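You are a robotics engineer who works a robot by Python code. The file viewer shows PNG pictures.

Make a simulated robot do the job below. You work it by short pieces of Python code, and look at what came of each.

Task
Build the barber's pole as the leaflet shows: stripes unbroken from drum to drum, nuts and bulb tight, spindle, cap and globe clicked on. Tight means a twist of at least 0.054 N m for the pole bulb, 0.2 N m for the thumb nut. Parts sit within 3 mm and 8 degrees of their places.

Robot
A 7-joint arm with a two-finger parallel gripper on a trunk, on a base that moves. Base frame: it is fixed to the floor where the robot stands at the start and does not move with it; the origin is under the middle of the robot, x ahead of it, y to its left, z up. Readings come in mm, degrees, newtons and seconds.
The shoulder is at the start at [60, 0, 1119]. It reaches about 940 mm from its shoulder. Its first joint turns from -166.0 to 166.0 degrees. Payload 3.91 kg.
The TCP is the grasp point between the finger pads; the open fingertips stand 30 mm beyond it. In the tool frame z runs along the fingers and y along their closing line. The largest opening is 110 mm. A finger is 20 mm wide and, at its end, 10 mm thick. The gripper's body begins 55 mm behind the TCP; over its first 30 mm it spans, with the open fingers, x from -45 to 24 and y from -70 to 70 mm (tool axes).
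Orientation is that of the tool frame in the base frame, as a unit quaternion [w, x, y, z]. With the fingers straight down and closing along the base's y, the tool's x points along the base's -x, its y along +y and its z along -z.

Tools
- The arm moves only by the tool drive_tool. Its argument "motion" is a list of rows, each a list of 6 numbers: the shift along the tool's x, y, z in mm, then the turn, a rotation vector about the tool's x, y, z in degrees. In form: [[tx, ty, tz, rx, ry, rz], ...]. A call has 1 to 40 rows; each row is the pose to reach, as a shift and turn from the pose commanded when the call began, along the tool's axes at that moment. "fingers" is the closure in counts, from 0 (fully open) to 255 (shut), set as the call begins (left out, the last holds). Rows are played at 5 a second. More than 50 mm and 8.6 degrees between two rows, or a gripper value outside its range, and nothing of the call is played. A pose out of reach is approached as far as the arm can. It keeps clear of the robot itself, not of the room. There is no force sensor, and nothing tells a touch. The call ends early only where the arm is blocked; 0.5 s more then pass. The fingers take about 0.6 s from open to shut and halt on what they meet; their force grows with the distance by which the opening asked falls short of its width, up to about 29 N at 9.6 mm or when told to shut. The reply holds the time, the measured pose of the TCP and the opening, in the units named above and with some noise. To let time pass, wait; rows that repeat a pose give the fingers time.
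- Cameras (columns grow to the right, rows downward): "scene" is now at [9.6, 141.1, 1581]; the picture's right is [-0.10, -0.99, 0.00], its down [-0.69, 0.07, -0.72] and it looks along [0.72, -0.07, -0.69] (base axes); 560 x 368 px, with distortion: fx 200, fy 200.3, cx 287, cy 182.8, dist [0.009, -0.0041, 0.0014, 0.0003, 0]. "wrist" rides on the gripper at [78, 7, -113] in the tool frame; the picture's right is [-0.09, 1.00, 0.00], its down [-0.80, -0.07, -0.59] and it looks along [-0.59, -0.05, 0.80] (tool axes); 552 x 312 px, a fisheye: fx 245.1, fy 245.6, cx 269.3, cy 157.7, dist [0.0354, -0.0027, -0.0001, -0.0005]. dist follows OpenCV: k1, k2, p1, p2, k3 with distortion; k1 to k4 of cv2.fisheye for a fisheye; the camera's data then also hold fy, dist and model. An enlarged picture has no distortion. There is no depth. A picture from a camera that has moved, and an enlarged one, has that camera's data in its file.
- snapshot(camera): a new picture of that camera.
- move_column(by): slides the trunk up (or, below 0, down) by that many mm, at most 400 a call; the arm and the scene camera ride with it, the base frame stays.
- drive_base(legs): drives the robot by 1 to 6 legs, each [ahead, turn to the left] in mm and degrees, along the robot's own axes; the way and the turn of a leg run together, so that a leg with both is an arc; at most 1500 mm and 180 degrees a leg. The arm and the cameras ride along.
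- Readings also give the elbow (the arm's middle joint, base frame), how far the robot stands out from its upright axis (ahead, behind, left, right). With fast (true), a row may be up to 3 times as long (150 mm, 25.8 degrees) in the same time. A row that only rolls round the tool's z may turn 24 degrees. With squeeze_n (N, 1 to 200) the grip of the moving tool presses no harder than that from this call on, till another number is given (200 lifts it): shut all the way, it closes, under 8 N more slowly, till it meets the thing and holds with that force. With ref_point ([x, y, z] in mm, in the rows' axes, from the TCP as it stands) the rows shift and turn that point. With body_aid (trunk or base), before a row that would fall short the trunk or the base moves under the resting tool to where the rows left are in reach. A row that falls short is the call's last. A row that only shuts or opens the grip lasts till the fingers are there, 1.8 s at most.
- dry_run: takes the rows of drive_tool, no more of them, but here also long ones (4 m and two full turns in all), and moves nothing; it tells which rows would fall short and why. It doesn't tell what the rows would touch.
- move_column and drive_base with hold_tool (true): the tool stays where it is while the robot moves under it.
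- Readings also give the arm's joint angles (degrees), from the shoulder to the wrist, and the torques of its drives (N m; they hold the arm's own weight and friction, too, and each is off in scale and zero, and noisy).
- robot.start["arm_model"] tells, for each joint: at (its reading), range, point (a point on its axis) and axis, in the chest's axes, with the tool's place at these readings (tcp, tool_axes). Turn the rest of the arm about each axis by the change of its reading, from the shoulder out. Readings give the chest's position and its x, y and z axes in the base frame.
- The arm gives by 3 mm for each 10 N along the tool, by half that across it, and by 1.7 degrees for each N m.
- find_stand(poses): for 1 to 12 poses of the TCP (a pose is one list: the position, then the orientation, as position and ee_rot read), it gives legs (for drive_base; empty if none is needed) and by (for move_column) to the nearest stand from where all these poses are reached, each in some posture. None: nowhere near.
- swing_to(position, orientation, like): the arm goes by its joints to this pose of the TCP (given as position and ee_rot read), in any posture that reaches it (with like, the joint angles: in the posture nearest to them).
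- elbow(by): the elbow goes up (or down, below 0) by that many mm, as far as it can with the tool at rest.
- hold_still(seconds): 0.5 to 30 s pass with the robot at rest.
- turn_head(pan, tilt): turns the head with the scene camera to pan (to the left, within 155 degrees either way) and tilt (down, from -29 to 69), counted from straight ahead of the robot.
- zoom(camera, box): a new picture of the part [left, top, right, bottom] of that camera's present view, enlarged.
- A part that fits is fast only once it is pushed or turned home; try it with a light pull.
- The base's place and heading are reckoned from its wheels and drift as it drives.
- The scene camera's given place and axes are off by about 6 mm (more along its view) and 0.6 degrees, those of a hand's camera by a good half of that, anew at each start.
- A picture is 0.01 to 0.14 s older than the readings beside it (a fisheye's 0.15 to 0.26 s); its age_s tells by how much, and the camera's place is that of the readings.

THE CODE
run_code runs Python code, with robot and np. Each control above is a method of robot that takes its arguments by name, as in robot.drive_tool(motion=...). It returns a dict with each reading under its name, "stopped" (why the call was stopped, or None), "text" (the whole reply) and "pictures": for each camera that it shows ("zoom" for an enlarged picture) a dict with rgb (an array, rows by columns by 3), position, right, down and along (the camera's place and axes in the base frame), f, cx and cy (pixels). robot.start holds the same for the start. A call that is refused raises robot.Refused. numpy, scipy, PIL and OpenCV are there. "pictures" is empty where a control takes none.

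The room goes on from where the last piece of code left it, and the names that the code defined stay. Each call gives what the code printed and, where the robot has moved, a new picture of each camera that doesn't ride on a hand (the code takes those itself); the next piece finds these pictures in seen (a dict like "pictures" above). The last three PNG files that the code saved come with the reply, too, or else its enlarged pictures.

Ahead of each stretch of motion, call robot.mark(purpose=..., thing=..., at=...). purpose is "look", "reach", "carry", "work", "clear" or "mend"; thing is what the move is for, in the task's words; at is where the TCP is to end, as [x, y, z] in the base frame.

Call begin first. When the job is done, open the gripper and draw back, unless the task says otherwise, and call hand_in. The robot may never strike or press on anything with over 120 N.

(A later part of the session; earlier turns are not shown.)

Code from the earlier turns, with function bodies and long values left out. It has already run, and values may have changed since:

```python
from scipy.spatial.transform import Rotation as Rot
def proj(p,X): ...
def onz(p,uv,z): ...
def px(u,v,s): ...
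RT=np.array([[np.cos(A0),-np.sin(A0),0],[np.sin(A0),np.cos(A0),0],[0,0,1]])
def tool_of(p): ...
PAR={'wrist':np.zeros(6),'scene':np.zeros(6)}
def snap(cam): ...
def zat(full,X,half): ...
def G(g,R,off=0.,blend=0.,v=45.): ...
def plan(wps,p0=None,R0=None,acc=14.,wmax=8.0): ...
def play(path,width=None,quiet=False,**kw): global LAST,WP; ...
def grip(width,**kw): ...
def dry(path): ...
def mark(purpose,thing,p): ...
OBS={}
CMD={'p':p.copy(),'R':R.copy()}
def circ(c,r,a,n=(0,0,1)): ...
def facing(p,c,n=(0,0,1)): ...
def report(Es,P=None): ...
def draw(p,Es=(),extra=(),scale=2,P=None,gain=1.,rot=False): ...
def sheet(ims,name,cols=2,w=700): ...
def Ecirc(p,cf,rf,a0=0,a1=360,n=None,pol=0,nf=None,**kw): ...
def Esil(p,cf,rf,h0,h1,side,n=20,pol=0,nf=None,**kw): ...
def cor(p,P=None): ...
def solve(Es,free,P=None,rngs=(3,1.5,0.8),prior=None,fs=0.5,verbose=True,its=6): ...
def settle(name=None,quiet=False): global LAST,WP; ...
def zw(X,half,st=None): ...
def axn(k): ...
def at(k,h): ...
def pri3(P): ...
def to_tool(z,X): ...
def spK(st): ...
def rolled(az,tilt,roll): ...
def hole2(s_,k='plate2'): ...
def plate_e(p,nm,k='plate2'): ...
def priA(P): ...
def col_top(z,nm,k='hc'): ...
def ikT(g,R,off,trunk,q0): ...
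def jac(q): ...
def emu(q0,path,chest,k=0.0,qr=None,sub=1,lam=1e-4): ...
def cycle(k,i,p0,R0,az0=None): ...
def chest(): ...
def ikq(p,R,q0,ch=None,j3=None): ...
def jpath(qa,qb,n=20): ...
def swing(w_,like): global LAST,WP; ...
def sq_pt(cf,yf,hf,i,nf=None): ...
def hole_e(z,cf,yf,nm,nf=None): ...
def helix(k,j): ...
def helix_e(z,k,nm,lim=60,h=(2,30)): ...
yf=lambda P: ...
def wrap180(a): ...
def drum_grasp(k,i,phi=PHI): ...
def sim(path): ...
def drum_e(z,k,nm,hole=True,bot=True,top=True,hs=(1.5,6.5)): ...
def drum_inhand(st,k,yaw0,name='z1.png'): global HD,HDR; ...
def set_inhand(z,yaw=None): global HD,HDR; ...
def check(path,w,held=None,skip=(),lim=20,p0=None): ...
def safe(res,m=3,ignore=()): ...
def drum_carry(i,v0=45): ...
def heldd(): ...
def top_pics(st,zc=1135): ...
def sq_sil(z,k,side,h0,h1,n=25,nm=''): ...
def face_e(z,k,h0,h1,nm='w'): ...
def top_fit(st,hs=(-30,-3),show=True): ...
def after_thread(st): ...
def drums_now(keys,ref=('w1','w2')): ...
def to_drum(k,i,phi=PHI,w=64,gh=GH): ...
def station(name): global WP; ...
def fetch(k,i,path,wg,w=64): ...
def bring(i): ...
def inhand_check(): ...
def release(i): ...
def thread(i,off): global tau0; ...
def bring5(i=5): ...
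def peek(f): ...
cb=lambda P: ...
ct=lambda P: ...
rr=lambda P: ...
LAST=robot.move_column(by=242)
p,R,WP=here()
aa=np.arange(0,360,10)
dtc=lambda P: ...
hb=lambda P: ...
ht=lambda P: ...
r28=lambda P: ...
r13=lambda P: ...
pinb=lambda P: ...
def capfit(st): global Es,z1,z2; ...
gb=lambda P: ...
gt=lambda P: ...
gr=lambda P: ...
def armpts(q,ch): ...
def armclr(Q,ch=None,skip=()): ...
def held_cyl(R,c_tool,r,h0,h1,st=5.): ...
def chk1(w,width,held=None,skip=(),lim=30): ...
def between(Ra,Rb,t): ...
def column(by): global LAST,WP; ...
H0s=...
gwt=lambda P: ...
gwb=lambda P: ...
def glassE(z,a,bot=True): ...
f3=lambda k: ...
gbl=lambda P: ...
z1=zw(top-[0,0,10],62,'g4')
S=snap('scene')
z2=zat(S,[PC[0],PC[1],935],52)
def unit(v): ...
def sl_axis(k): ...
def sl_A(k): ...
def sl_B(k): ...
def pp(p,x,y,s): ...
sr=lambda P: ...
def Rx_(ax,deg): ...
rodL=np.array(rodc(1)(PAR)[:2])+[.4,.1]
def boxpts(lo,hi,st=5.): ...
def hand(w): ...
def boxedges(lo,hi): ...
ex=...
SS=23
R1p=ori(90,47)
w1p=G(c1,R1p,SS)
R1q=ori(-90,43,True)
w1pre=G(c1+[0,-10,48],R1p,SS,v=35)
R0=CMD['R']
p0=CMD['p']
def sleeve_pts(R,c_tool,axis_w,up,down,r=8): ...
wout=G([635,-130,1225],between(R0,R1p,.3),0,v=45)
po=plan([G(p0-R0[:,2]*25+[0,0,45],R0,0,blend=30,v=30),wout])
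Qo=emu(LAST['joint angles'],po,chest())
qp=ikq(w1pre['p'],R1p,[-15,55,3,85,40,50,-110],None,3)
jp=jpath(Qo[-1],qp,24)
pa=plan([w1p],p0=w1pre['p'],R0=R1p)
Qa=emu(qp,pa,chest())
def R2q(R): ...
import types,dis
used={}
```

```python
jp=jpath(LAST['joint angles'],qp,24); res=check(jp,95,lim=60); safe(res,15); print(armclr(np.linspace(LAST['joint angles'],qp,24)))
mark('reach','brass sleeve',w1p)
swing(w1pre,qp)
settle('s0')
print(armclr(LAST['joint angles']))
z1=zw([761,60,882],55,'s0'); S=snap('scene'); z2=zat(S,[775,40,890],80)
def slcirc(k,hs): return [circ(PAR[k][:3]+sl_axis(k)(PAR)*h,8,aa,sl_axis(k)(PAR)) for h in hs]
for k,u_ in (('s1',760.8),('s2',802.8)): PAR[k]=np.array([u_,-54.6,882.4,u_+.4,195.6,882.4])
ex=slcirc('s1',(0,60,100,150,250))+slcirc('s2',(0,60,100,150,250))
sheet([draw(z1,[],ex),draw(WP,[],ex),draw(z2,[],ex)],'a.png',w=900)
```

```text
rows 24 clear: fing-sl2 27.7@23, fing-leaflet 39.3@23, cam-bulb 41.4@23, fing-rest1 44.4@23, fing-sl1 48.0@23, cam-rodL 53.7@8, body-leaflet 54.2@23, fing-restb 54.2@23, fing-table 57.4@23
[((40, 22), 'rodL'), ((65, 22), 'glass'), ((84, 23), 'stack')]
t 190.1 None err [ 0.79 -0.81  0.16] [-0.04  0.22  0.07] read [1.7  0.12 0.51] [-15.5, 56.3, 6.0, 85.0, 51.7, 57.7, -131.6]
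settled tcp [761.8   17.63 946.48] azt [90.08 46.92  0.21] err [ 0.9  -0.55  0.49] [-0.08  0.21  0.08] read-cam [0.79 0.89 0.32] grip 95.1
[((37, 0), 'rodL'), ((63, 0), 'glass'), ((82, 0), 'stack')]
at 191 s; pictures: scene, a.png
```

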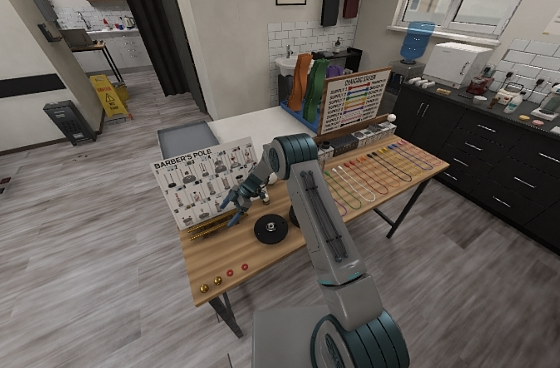

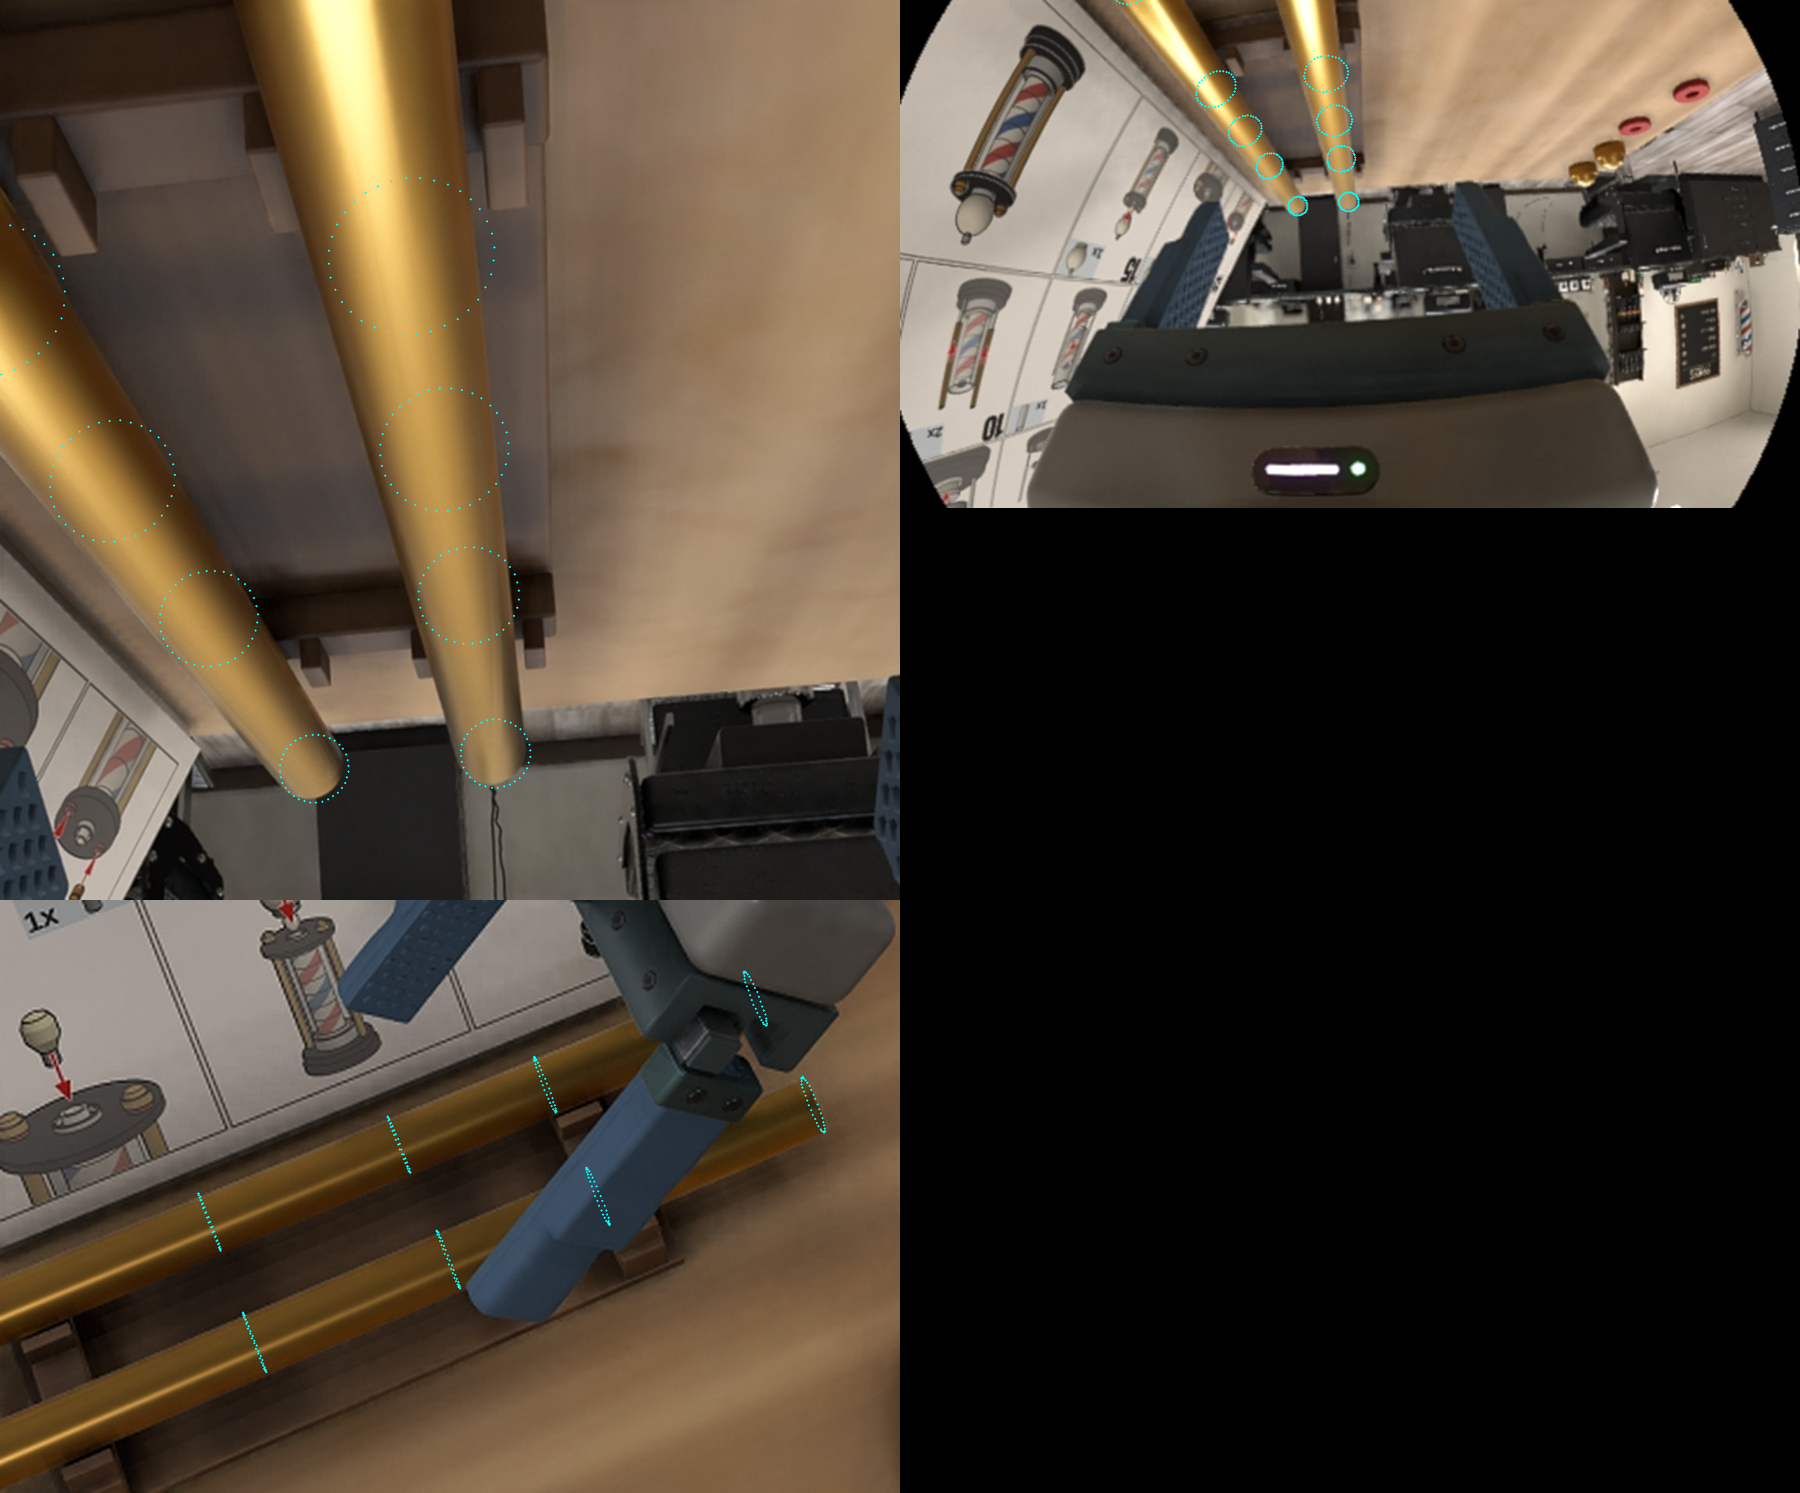

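```python
SV={'nuts':zw([549,168,870],40,'s0'),'wash':zw([554,72,864],45,'s0')}
PAR['sr']=np.array([7.8,4.3])
Es=[]
for k,h0 in (('s1',35),('s2',80)):
    Es+=[Esil(z1,sl_A(k),sr,h0,245,s_,n=40,nf=sl_axis(k),thr=2,name=k+str(s_)) for s_ in (1,-1)]
    a=facing(z1,sl_B(k)(PAR),sl_axis(k)(PAR)); Es+=[Ecirc(z1,sl_B(k),lambda P:P['sr'][0]-.2,a-70,a+70,n=12,nf=sl_axis(k),thr=2,name=k+'e')]
solve(Es,[('s1',[0,2,3,5]),('s2',[0,2,3,5]),('sr',[0])],rngs=(5,2,1)); report(Es)
for k in ('s1','s2'): print([CMD['p']+CMD['R']@to_tool(z1,X) for X in (PAR[k][:3],PAR[k][3:])])
sheet([draw(z1,Es),draw(SV['nuts'],rot=True),draw(SV['wash'],rot=True)],'a.png',w=900)
```

```text
s1 [762.89 -54.6  880.55 762.3  195.6  881.52] sd [0.07 0.5  0.04 0.1 ]
s2 [804.98 -54.6  880.75 804.43 195.6  881.46] sd [0.45 0.74 0.06 0.08]
sr [8.01 4.3 ] sd [0.03]
n 182 med|r| 0.175
s11 40 mean 0.02 mad 0.12 | s1-1 40 mean -0.03 mad 0.21 | s1e 12 mean 0.02 mad 0.18 | s21 38 mean 0.21 mad 0.29 | s2-1 40 mean 0.04 mad 0.23 | s2e 12 mean -0.08 mad 0.11 | 
[array([762.13, -53.97, 879.97]), array([761.89, 196.23, 881.27])]
[array([804.22, -54.03, 880.32]), array([804.02, 196.17, 881.36])]
at 191 s; pictures: a.png
```

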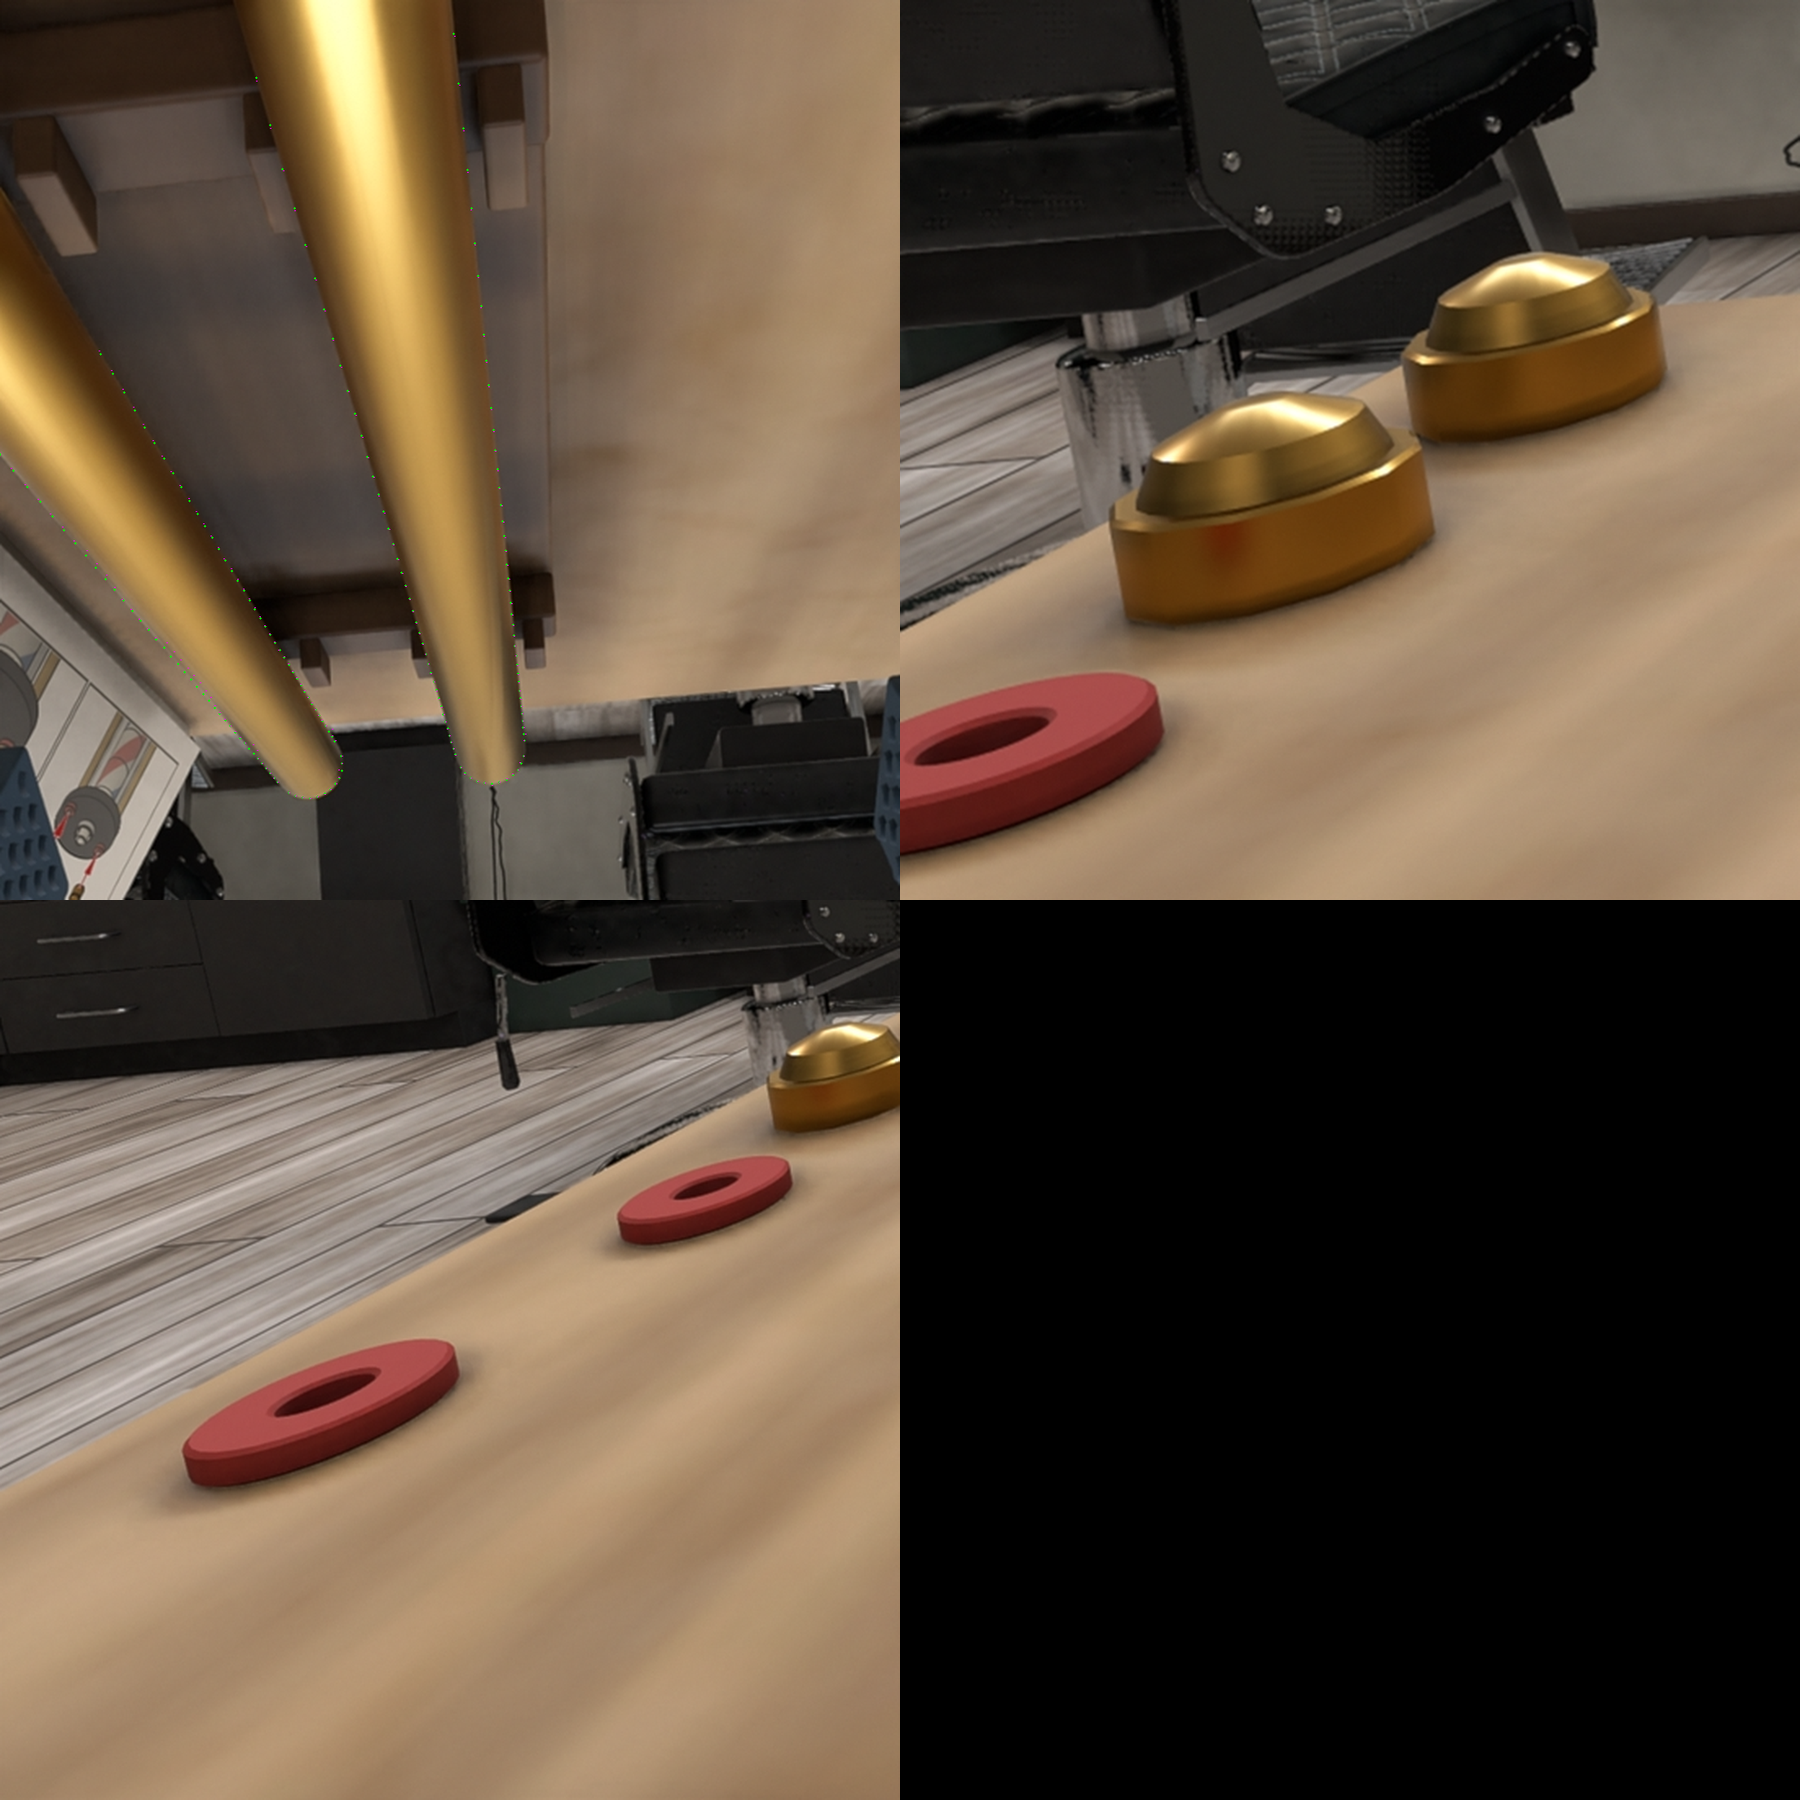

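```python
c1=np.array([762.0,45,881.0]); w1p=G(c1,R1p,SS,v=14)
OBS['sl1']=('box',(754,-55,873),(770,196,889)); OBS['sl2']=('box',(796,-55,873),(812,196,889))
pa=plan([G(c1+[0,-6,30],R1p,SS,blend=5,v=7),w1p]); print(np.array([p for p,R in pa]).round(0)); res=check(pa,27); safe(res,4)
play(pa,27)
grip(0,squeeze_n=200)
station('s1st'); tauS=np.array(LAST['joint torques'])
z1=zw([762,80,882],45,'s1st'); S=snap('scene'); z2=zat(S,[775,40,890],80)
sheet([draw(z1),draw(z2)],'a.png',w=900)
heldS=sleeve_pts(R1p,[0,0,SS],[0,1,0],100,150.5)
wps=[G(c1+[0,0,60],R1p,SS,blend=35,v=30),G([730,-20,1170],between(R1p,R1q,.45),SS,blend=100),G([660,-160,1355],between(R1p,R1q,.95),SS,blend=50),G(np.r_[rodL+[-17,0],1187+150.4],R1q,SS,v=30)]
pb=plan(wps); res=check(pb,16,heldS,skip=('sl1',),lim=35); Qb=emu(LAST['joint angles'],pb,chest()); print(Qb[::3].round(0),armclr(Qb)); print(dry(pb))
```

```text
[[761.  19. 940.]
 [762.  21. 934.]
 [762.  22. 928.]
 [762.  24. 917.]
 [762.  27. 905.]
 [762.  28. 897.]]
rows 6 clear: fing-restb 4.9@5, fing-sl1 5.5@3, fing-sl2 5.5@5, fing-table 8.1@5, fing-rest1 15.1@5, cam-bulb 17.4@5
t 192.4 rows 6 tcp [761.48  28.37 897.26] azt [89.82 46.86 -0.15] err [-0.52  0.19  0.58] [-0.14 -0.15 -0.18] grip 38.6 
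   q [-15.3, 62.1, 7.9, 83.2, 52.7, 54.0, -134.7] tau [-0.56, -24.7, 2.43, -5.83, 0.51, 0.46, 0.01] trunk 11.0
t 193.2 rows 1 tcp [761.98  26.88 897.55] azt [89.97 46.81 -0.09] err [-0.02 -1.3   0.86] [-0.19 -0.09 -0.03] grip 15.2 
   q [-15.5, 62.0, 7.6, 83.2, 52.4, 54.1, -134.2] tau [-0.26, -23.03, 1.98, -6.1, 0.44, 0.25, 0.08] trunk 11.0
rows 17 clear: held-rest1 -0.1@0, held-rest2 -0.1@0, held-rodL 13.0@16, fing-sl2 15.7@0, fing-restb 15.8@0, fing-table 19.0@0, held-restb 19.9@0, cam-bulb 21.1@0, fing-rest1 23.1@0, held-table 23.1@0, held-sl2 26.4@0, cam-plate 29.8@0
[[ -15.   61.    8.   84.   52.   55. -134.]
 [ -20.   46.    2.   89.   45.   57. -122.]
 [ -33.   31.  -11.   86.   23.   65. -101.]
 [ -43.   23.  -20.   80.   -1.   78.  -89.]
 [ -50.   17.  -25.   78.  -25.   87.  -87.]
 [ -51.   10.  -29.   90.  -38.   82.  -86.]] [((34, 0), 'rodL'), ((59, 0), 'glass'), ((76, 0), 'bulb')]
every row is in reach
at 193 s; pictures: scene, a.png
```

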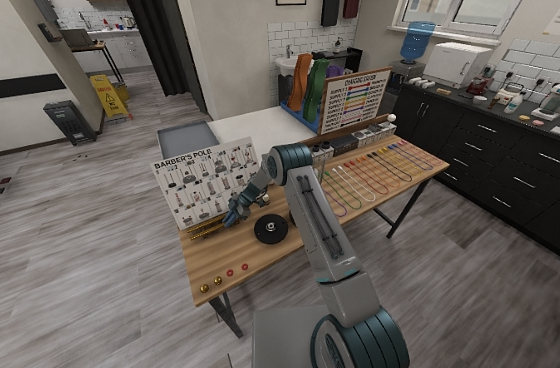

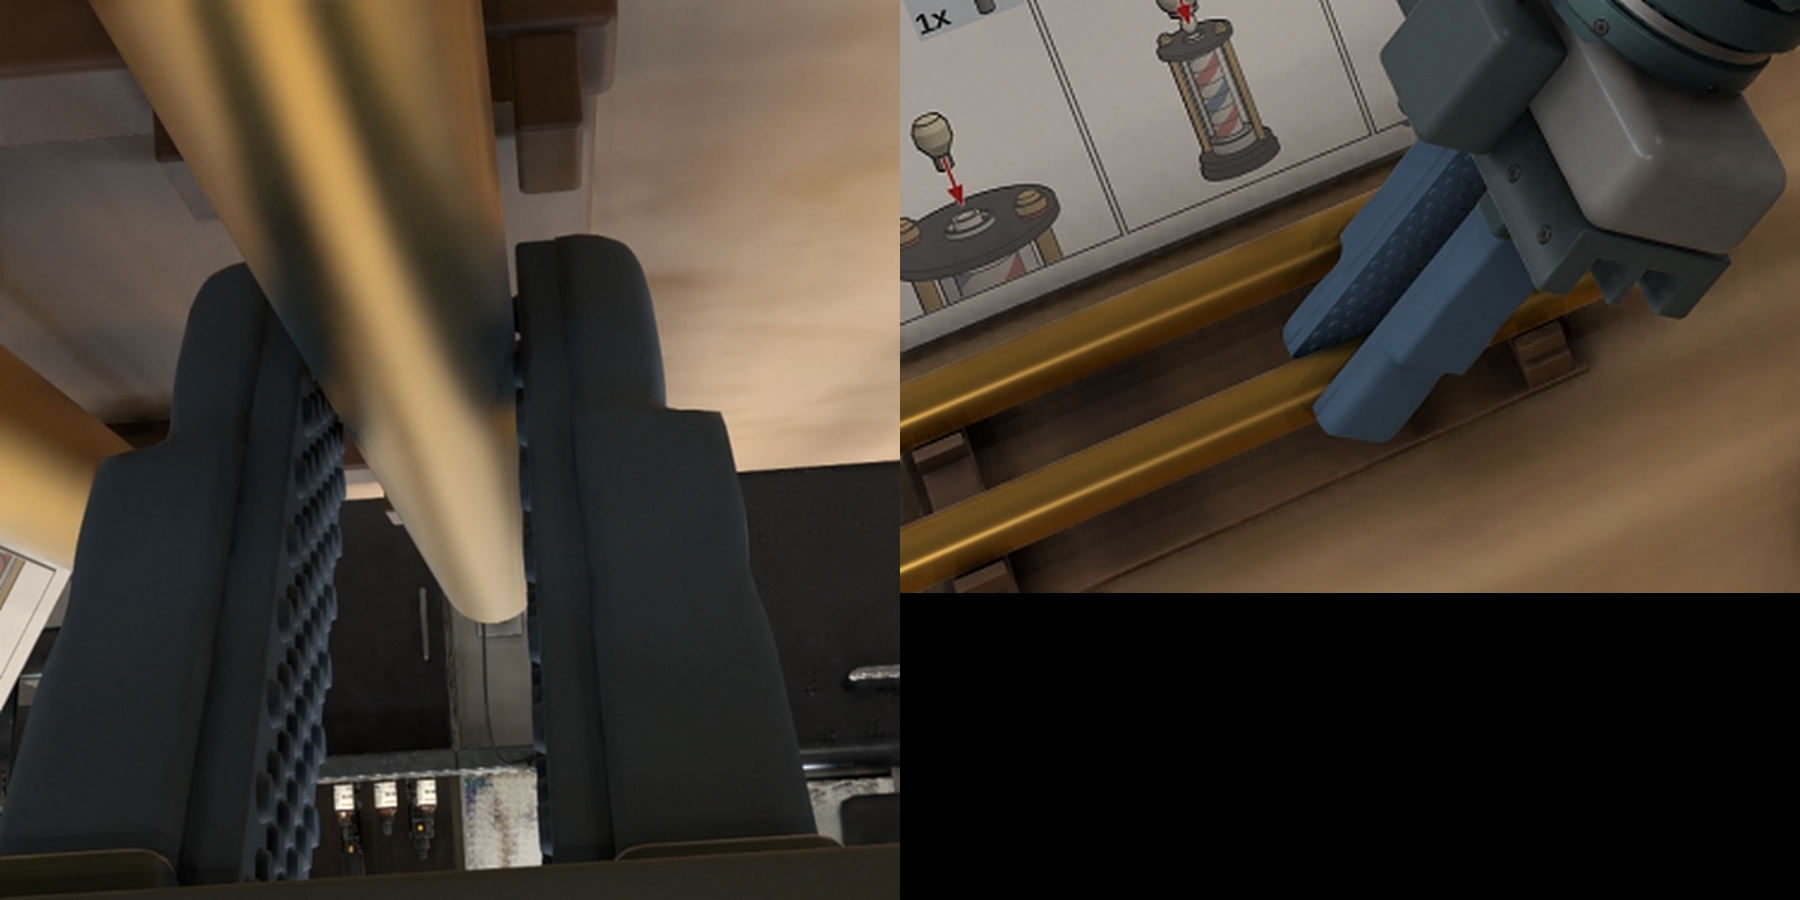

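```python
zz=zat(S,[782,170,881],50); zo=H0s['slL']
print(zz['rgb'].shape, zo['rgb'].shape)
out=[]
for p in (zo,zz):
    for k,u_ in (('s1',760.8),('s2',802.8)): PAR[k]=np.array([u_,-54.6,882.4,u_+.4,195.6,882.4])
    Es=[]
    for k in ('s1','s2'):
        Es+=[Esil(p,sl_A(k),sr,200,245,s_,n=20,nf=sl_axis(k),thr=2,name=k+str(s_)) for s_ in (1,-1)]
        a=facing(p,sl_B(k)(PAR),sl_axis(k)(PAR)); Es+=[Ecirc(p,sl_B(k),lambda P:7.7,a+120,a+240,n=12,nf=sl_axis(k),thr=2,name=k+'e')]
    solve(Es,[('s1',[3,4]),('s2',[3,4])],rngs=(4,2,1),verbose=False); print(PAR['s1'][3:],PAR['s2'][3:]); out.append(draw(p,Es))
sheet(out,'a.png',w=900)
```

```text
(369, 560, 3) (369, 560, 3)
[759.66 196.97 882.4 ] [801.11 196.96 882.4 ]
[759.93 196.65 882.4 ] [801.79 199.74 882.4 ]
at 193 s; pictures: a.png
```

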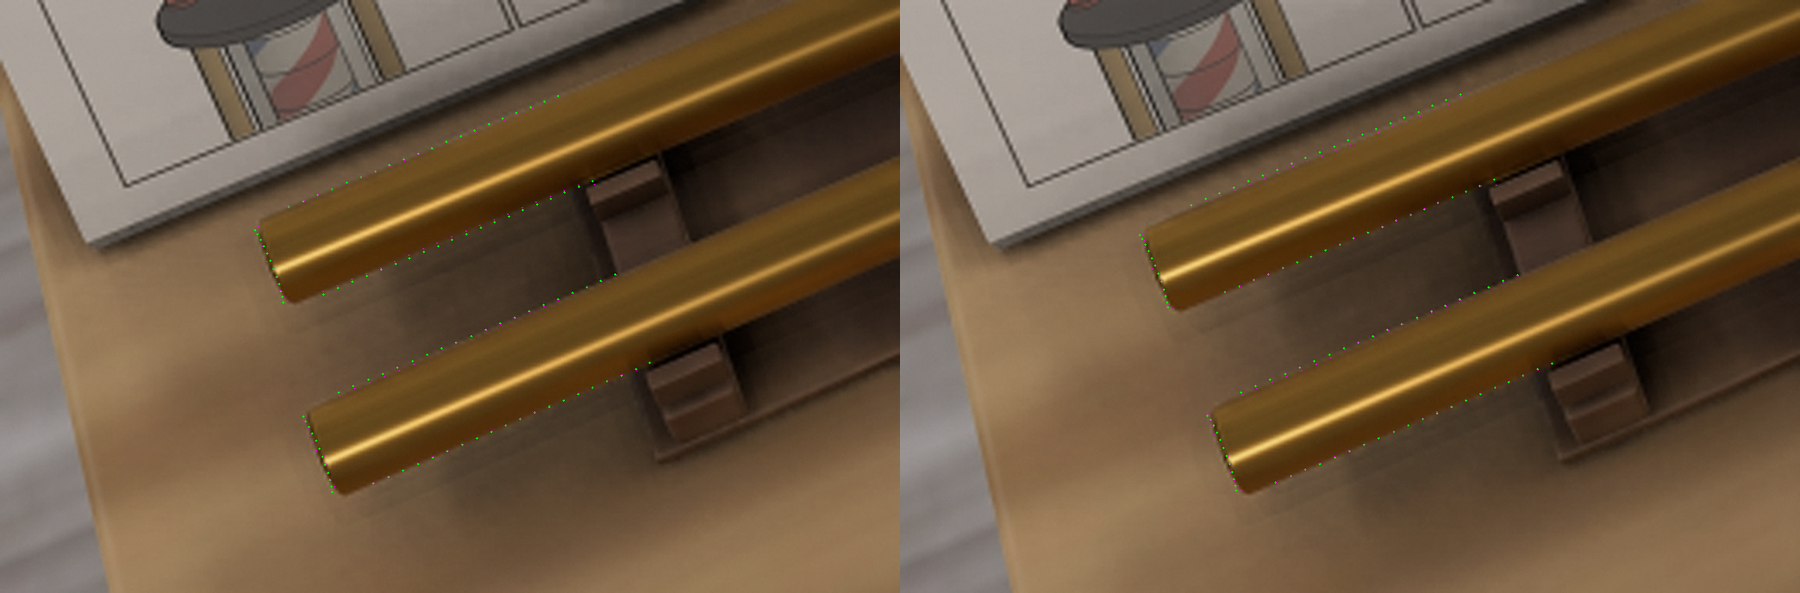

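```python
wps=[G(c1+[0,0,60],R1p,SS,blend=35,v=30),G([730,-20,1170],between(R1p,R1q,.45),SS,blend=100),G([655,-165,1358],between(R1p,R1q,.95),SS,blend=50),G(np.r_[rodL+[-13,-5],1187+150.4],R1q,SS,v=30)]
pb=plan(wps); res=check(pb,16,heldS,skip=('sl1',),lim=35); safe(res,8,ignore=('held-rest1','held-rest2'))
mark('carry','brass sleeve',G(np.r_[rodL,900.8+150.4],R1q,SS))
play(pb)
settle('s2st')
sb=CMD['p']+CMD['R']@np.array([0,0,SS])+[0,0,-150.4]
z1=zw(sb+[6,3,-10],45,'s2st'); z1b=zw(sb+[0,0,100],45,'s2st'); S=snap('scene'); z2=zat(S,sb,40)
ex=[circ(sb,8,aa),circ(sb+[0,0,100],8,aa),circ(np.r_[rodL,1175],4,aa[::2]),circ(np.r_[rodL,901],4,aa[::2])]
sheet([draw(z1,[],ex),draw(z1b,[],ex),draw(z2,[],ex)],'a.png',w=900)
```

```text
rows 17 clear: held-rest1 -0.2@0, held-rest2 -0.2@0, held-rodL 12.0@16, fing-sl2 15.7@0, fing-restb 15.7@0, fing-table 18.9@0, held-restb 19.8@0, cam-bulb 21.1@0, fing-rest1 23.0@0, held-table 23.0@0, held-sl2 26.4@0, cam-plate 29.7@0
t 197.1 rows 17 tcp [ 626.89 -221.79 1355.25] azt [89.76 42.73  0.13] err [ 1.   -0.14  1.03] [ 0.27  0.12 -0.24] grip 15.0 
   q [-49.0, 10.2, -29.1, 89.9, -38.4, 80.5, -87.6] tau [-0.48, -12.43, -0.26, -9.55, -0.9, 0.12, 0.03] trunk 11.0
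settled tcp [ 627.13 -221.36 1355.25] azt [89.76 42.72  0.15] err [1.25 0.29 1.03] [ 0.28  0.15 -0.24] read-cam [-0.31  0.44 -0.45] grip 15.0
at 198 s; pictures: scene, a.png
```

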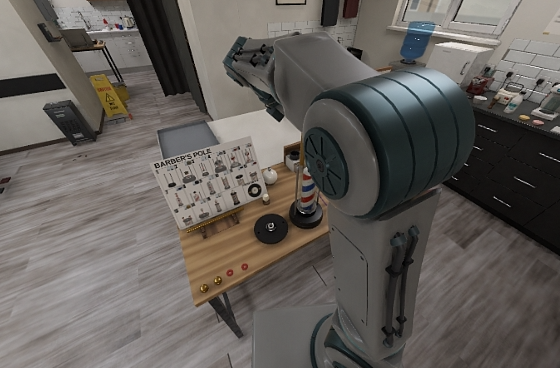

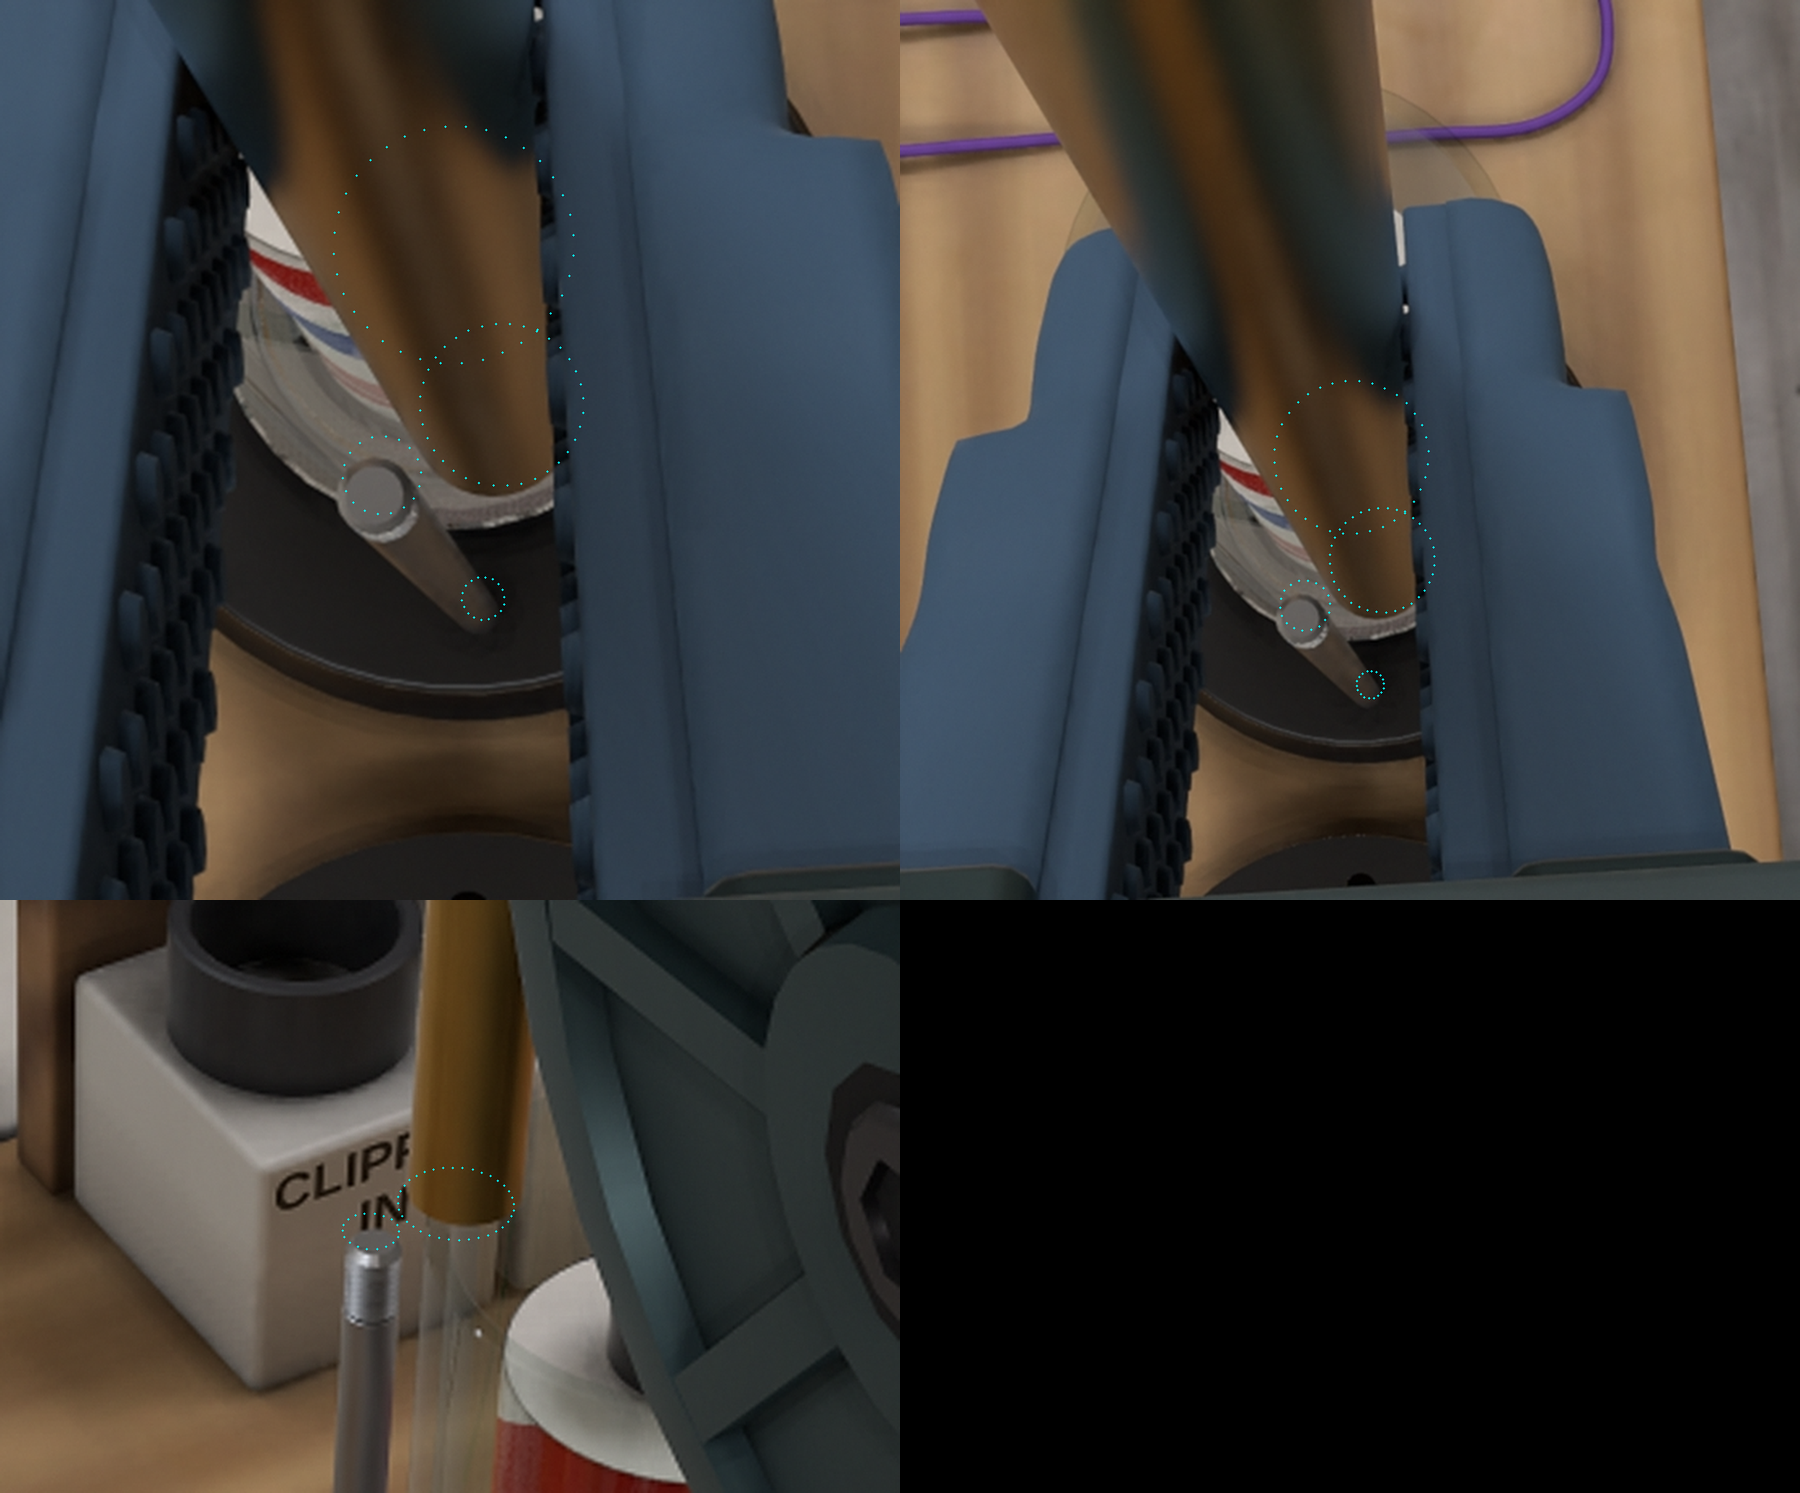

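```python
def sleeve_fit(st,rod,z1,z1b,z2,Lb,az,scene=True,show=True,sides_s=(1,-1)):
    tp,tR=tool_of(z1)
    for z in (z1,z1b): z.pop('mask',None)
    s0=tp+tR@np.array([0,0,SS])+[0,0,-Lb]
    PAR['sb']=np.r_[s0,0,0]; PAR['rt']=np.r_[rod+(tp-CMD['p'])[:2],1174.5,0,0]
    if z2 is not None: z2['st']=st+'s'; PAR[st+'s']=np.zeros(6); z2['piv']=s0
    return s0
def sleeveE(z1,z1b,z2,Lb,scene=True,sides_s=(1,-1)):
    r8=lambda P:8.0; r4=lambda P:3.97
    a=facing(z1,PAR['sb'][:3]); ar=facing(z1,PAR['rt'][:3])
    cam=cor(z1); 
    # which silhouette is on the picture's left
    def left(p,k,h):
        out={}
        for s_ in (1,-1):
            e=Esil(p,at(k,0),r8,h,h+1,s_,n=2,nf=axn(k)); out[s_]=proj(cor(p),np.array(e.fn(PAR,e.t,cor(p)['position'])).reshape(-1,3))[0,0]
        return min(out,key=out.get)
    L=left(z1,'sb',20)
    Es=[Esil(z1,at('sb',0),r8,2,Lb-35,L,n=25,nf=axn('sb'),thr=2,name='wL'),
        Ecirc(z1,at('sb',0.3),lambda P:7.9,a-55,a+55,n=20,nf=axn('sb'),thr=2,name='wE')]
    Es+=[Esil(z1b,at('sb',0),r8,Lb+22,Lb+62,s_,n=20,nf=axn('sb'),thr=2,name='wU%d'%s_) for s_ in (1,-1)]
    Es+=[Ecirc(z1,at('rt',0),lambda P:P['rtip'][0],0,360,n=24,nf=axn('rt'),thr=2,pol=0,name='tip')]
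    Es+=[Esil(z1,at('rt',0),r4,-255,-25,s_,n=30,nf=axn('rt'),thr=2,name='wr%d'%s_) for s_ in (1,-1)]
    if scene:
        a2=facing(z2,PAR['sb'][:3])
        Es+=[Esil(z2,at('sb',0),r8,2,45,s_,n=20,nf=axn('sb'),thr=2,name='sS%d'%s_) for s_ in sides_s]
        Es+=[Ecirc(z2,at('sb',0.3),lambda P:7.9,a2-70,a2+70,n=20,nf=axn('sb'),thr=2,name='sE')]
        Es+=[Esil(z2,at('rt',0),r4,-45,-16,s_,n=15,nf=axn('rt'),thr=2,name='sr%d'%s_) for s_ in (1,-1)]
        Es+=[Ecirc(z2,at('rt',0),lambda P:P['rtip'][0],a2-60,a2+60,n=10,nf=axn('rt'),thr=2,name='stip')]
    return Es
PAR['rtip']=np.array([3.0])
s0=sleeve_fit('s2st',rodL,z1,z1b,z2,150.4,-90)
# seed from clicked points
s1_=900/z1['rgb'].shape[1]; s2_=900/z2['rgb'].shape[1]
PAR['rt'][:3]=onz(cor(z1),px(374,494,s1_),1174.5); PAR['sb'][:3]=onz(cor(z1),px(497,414,s1_),s0[2])
PAR['sb'][3:]=np.degrees((s0[:2]-PAR['sb'][:2])/150.4)
print(PAR['rt'],PAR['sb'],s0)
Xs=onz(cor(z2),px(373,1243-900,s2_),1174.5); PAR['s2sts'][:3]=PAR['rt'][:3]-Xs; print(PAR['s2sts'])
Es=sleeveE(z1,z1b,z2,150.4)
sheet([draw(z1,Es),draw(z1b,Es),draw(z2,Es)],'a.png',w=900)
```

```text
[ 639.83 -230.53 1174.5     0.      0.  ] [ 626.38 -236.34 1187.95    0.25   -0.24] [ 627.02 -236.97 1187.95]
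[2.83 1.01 0.   0.   0.   0.  ]
at 198 s; pictures: a.png
```

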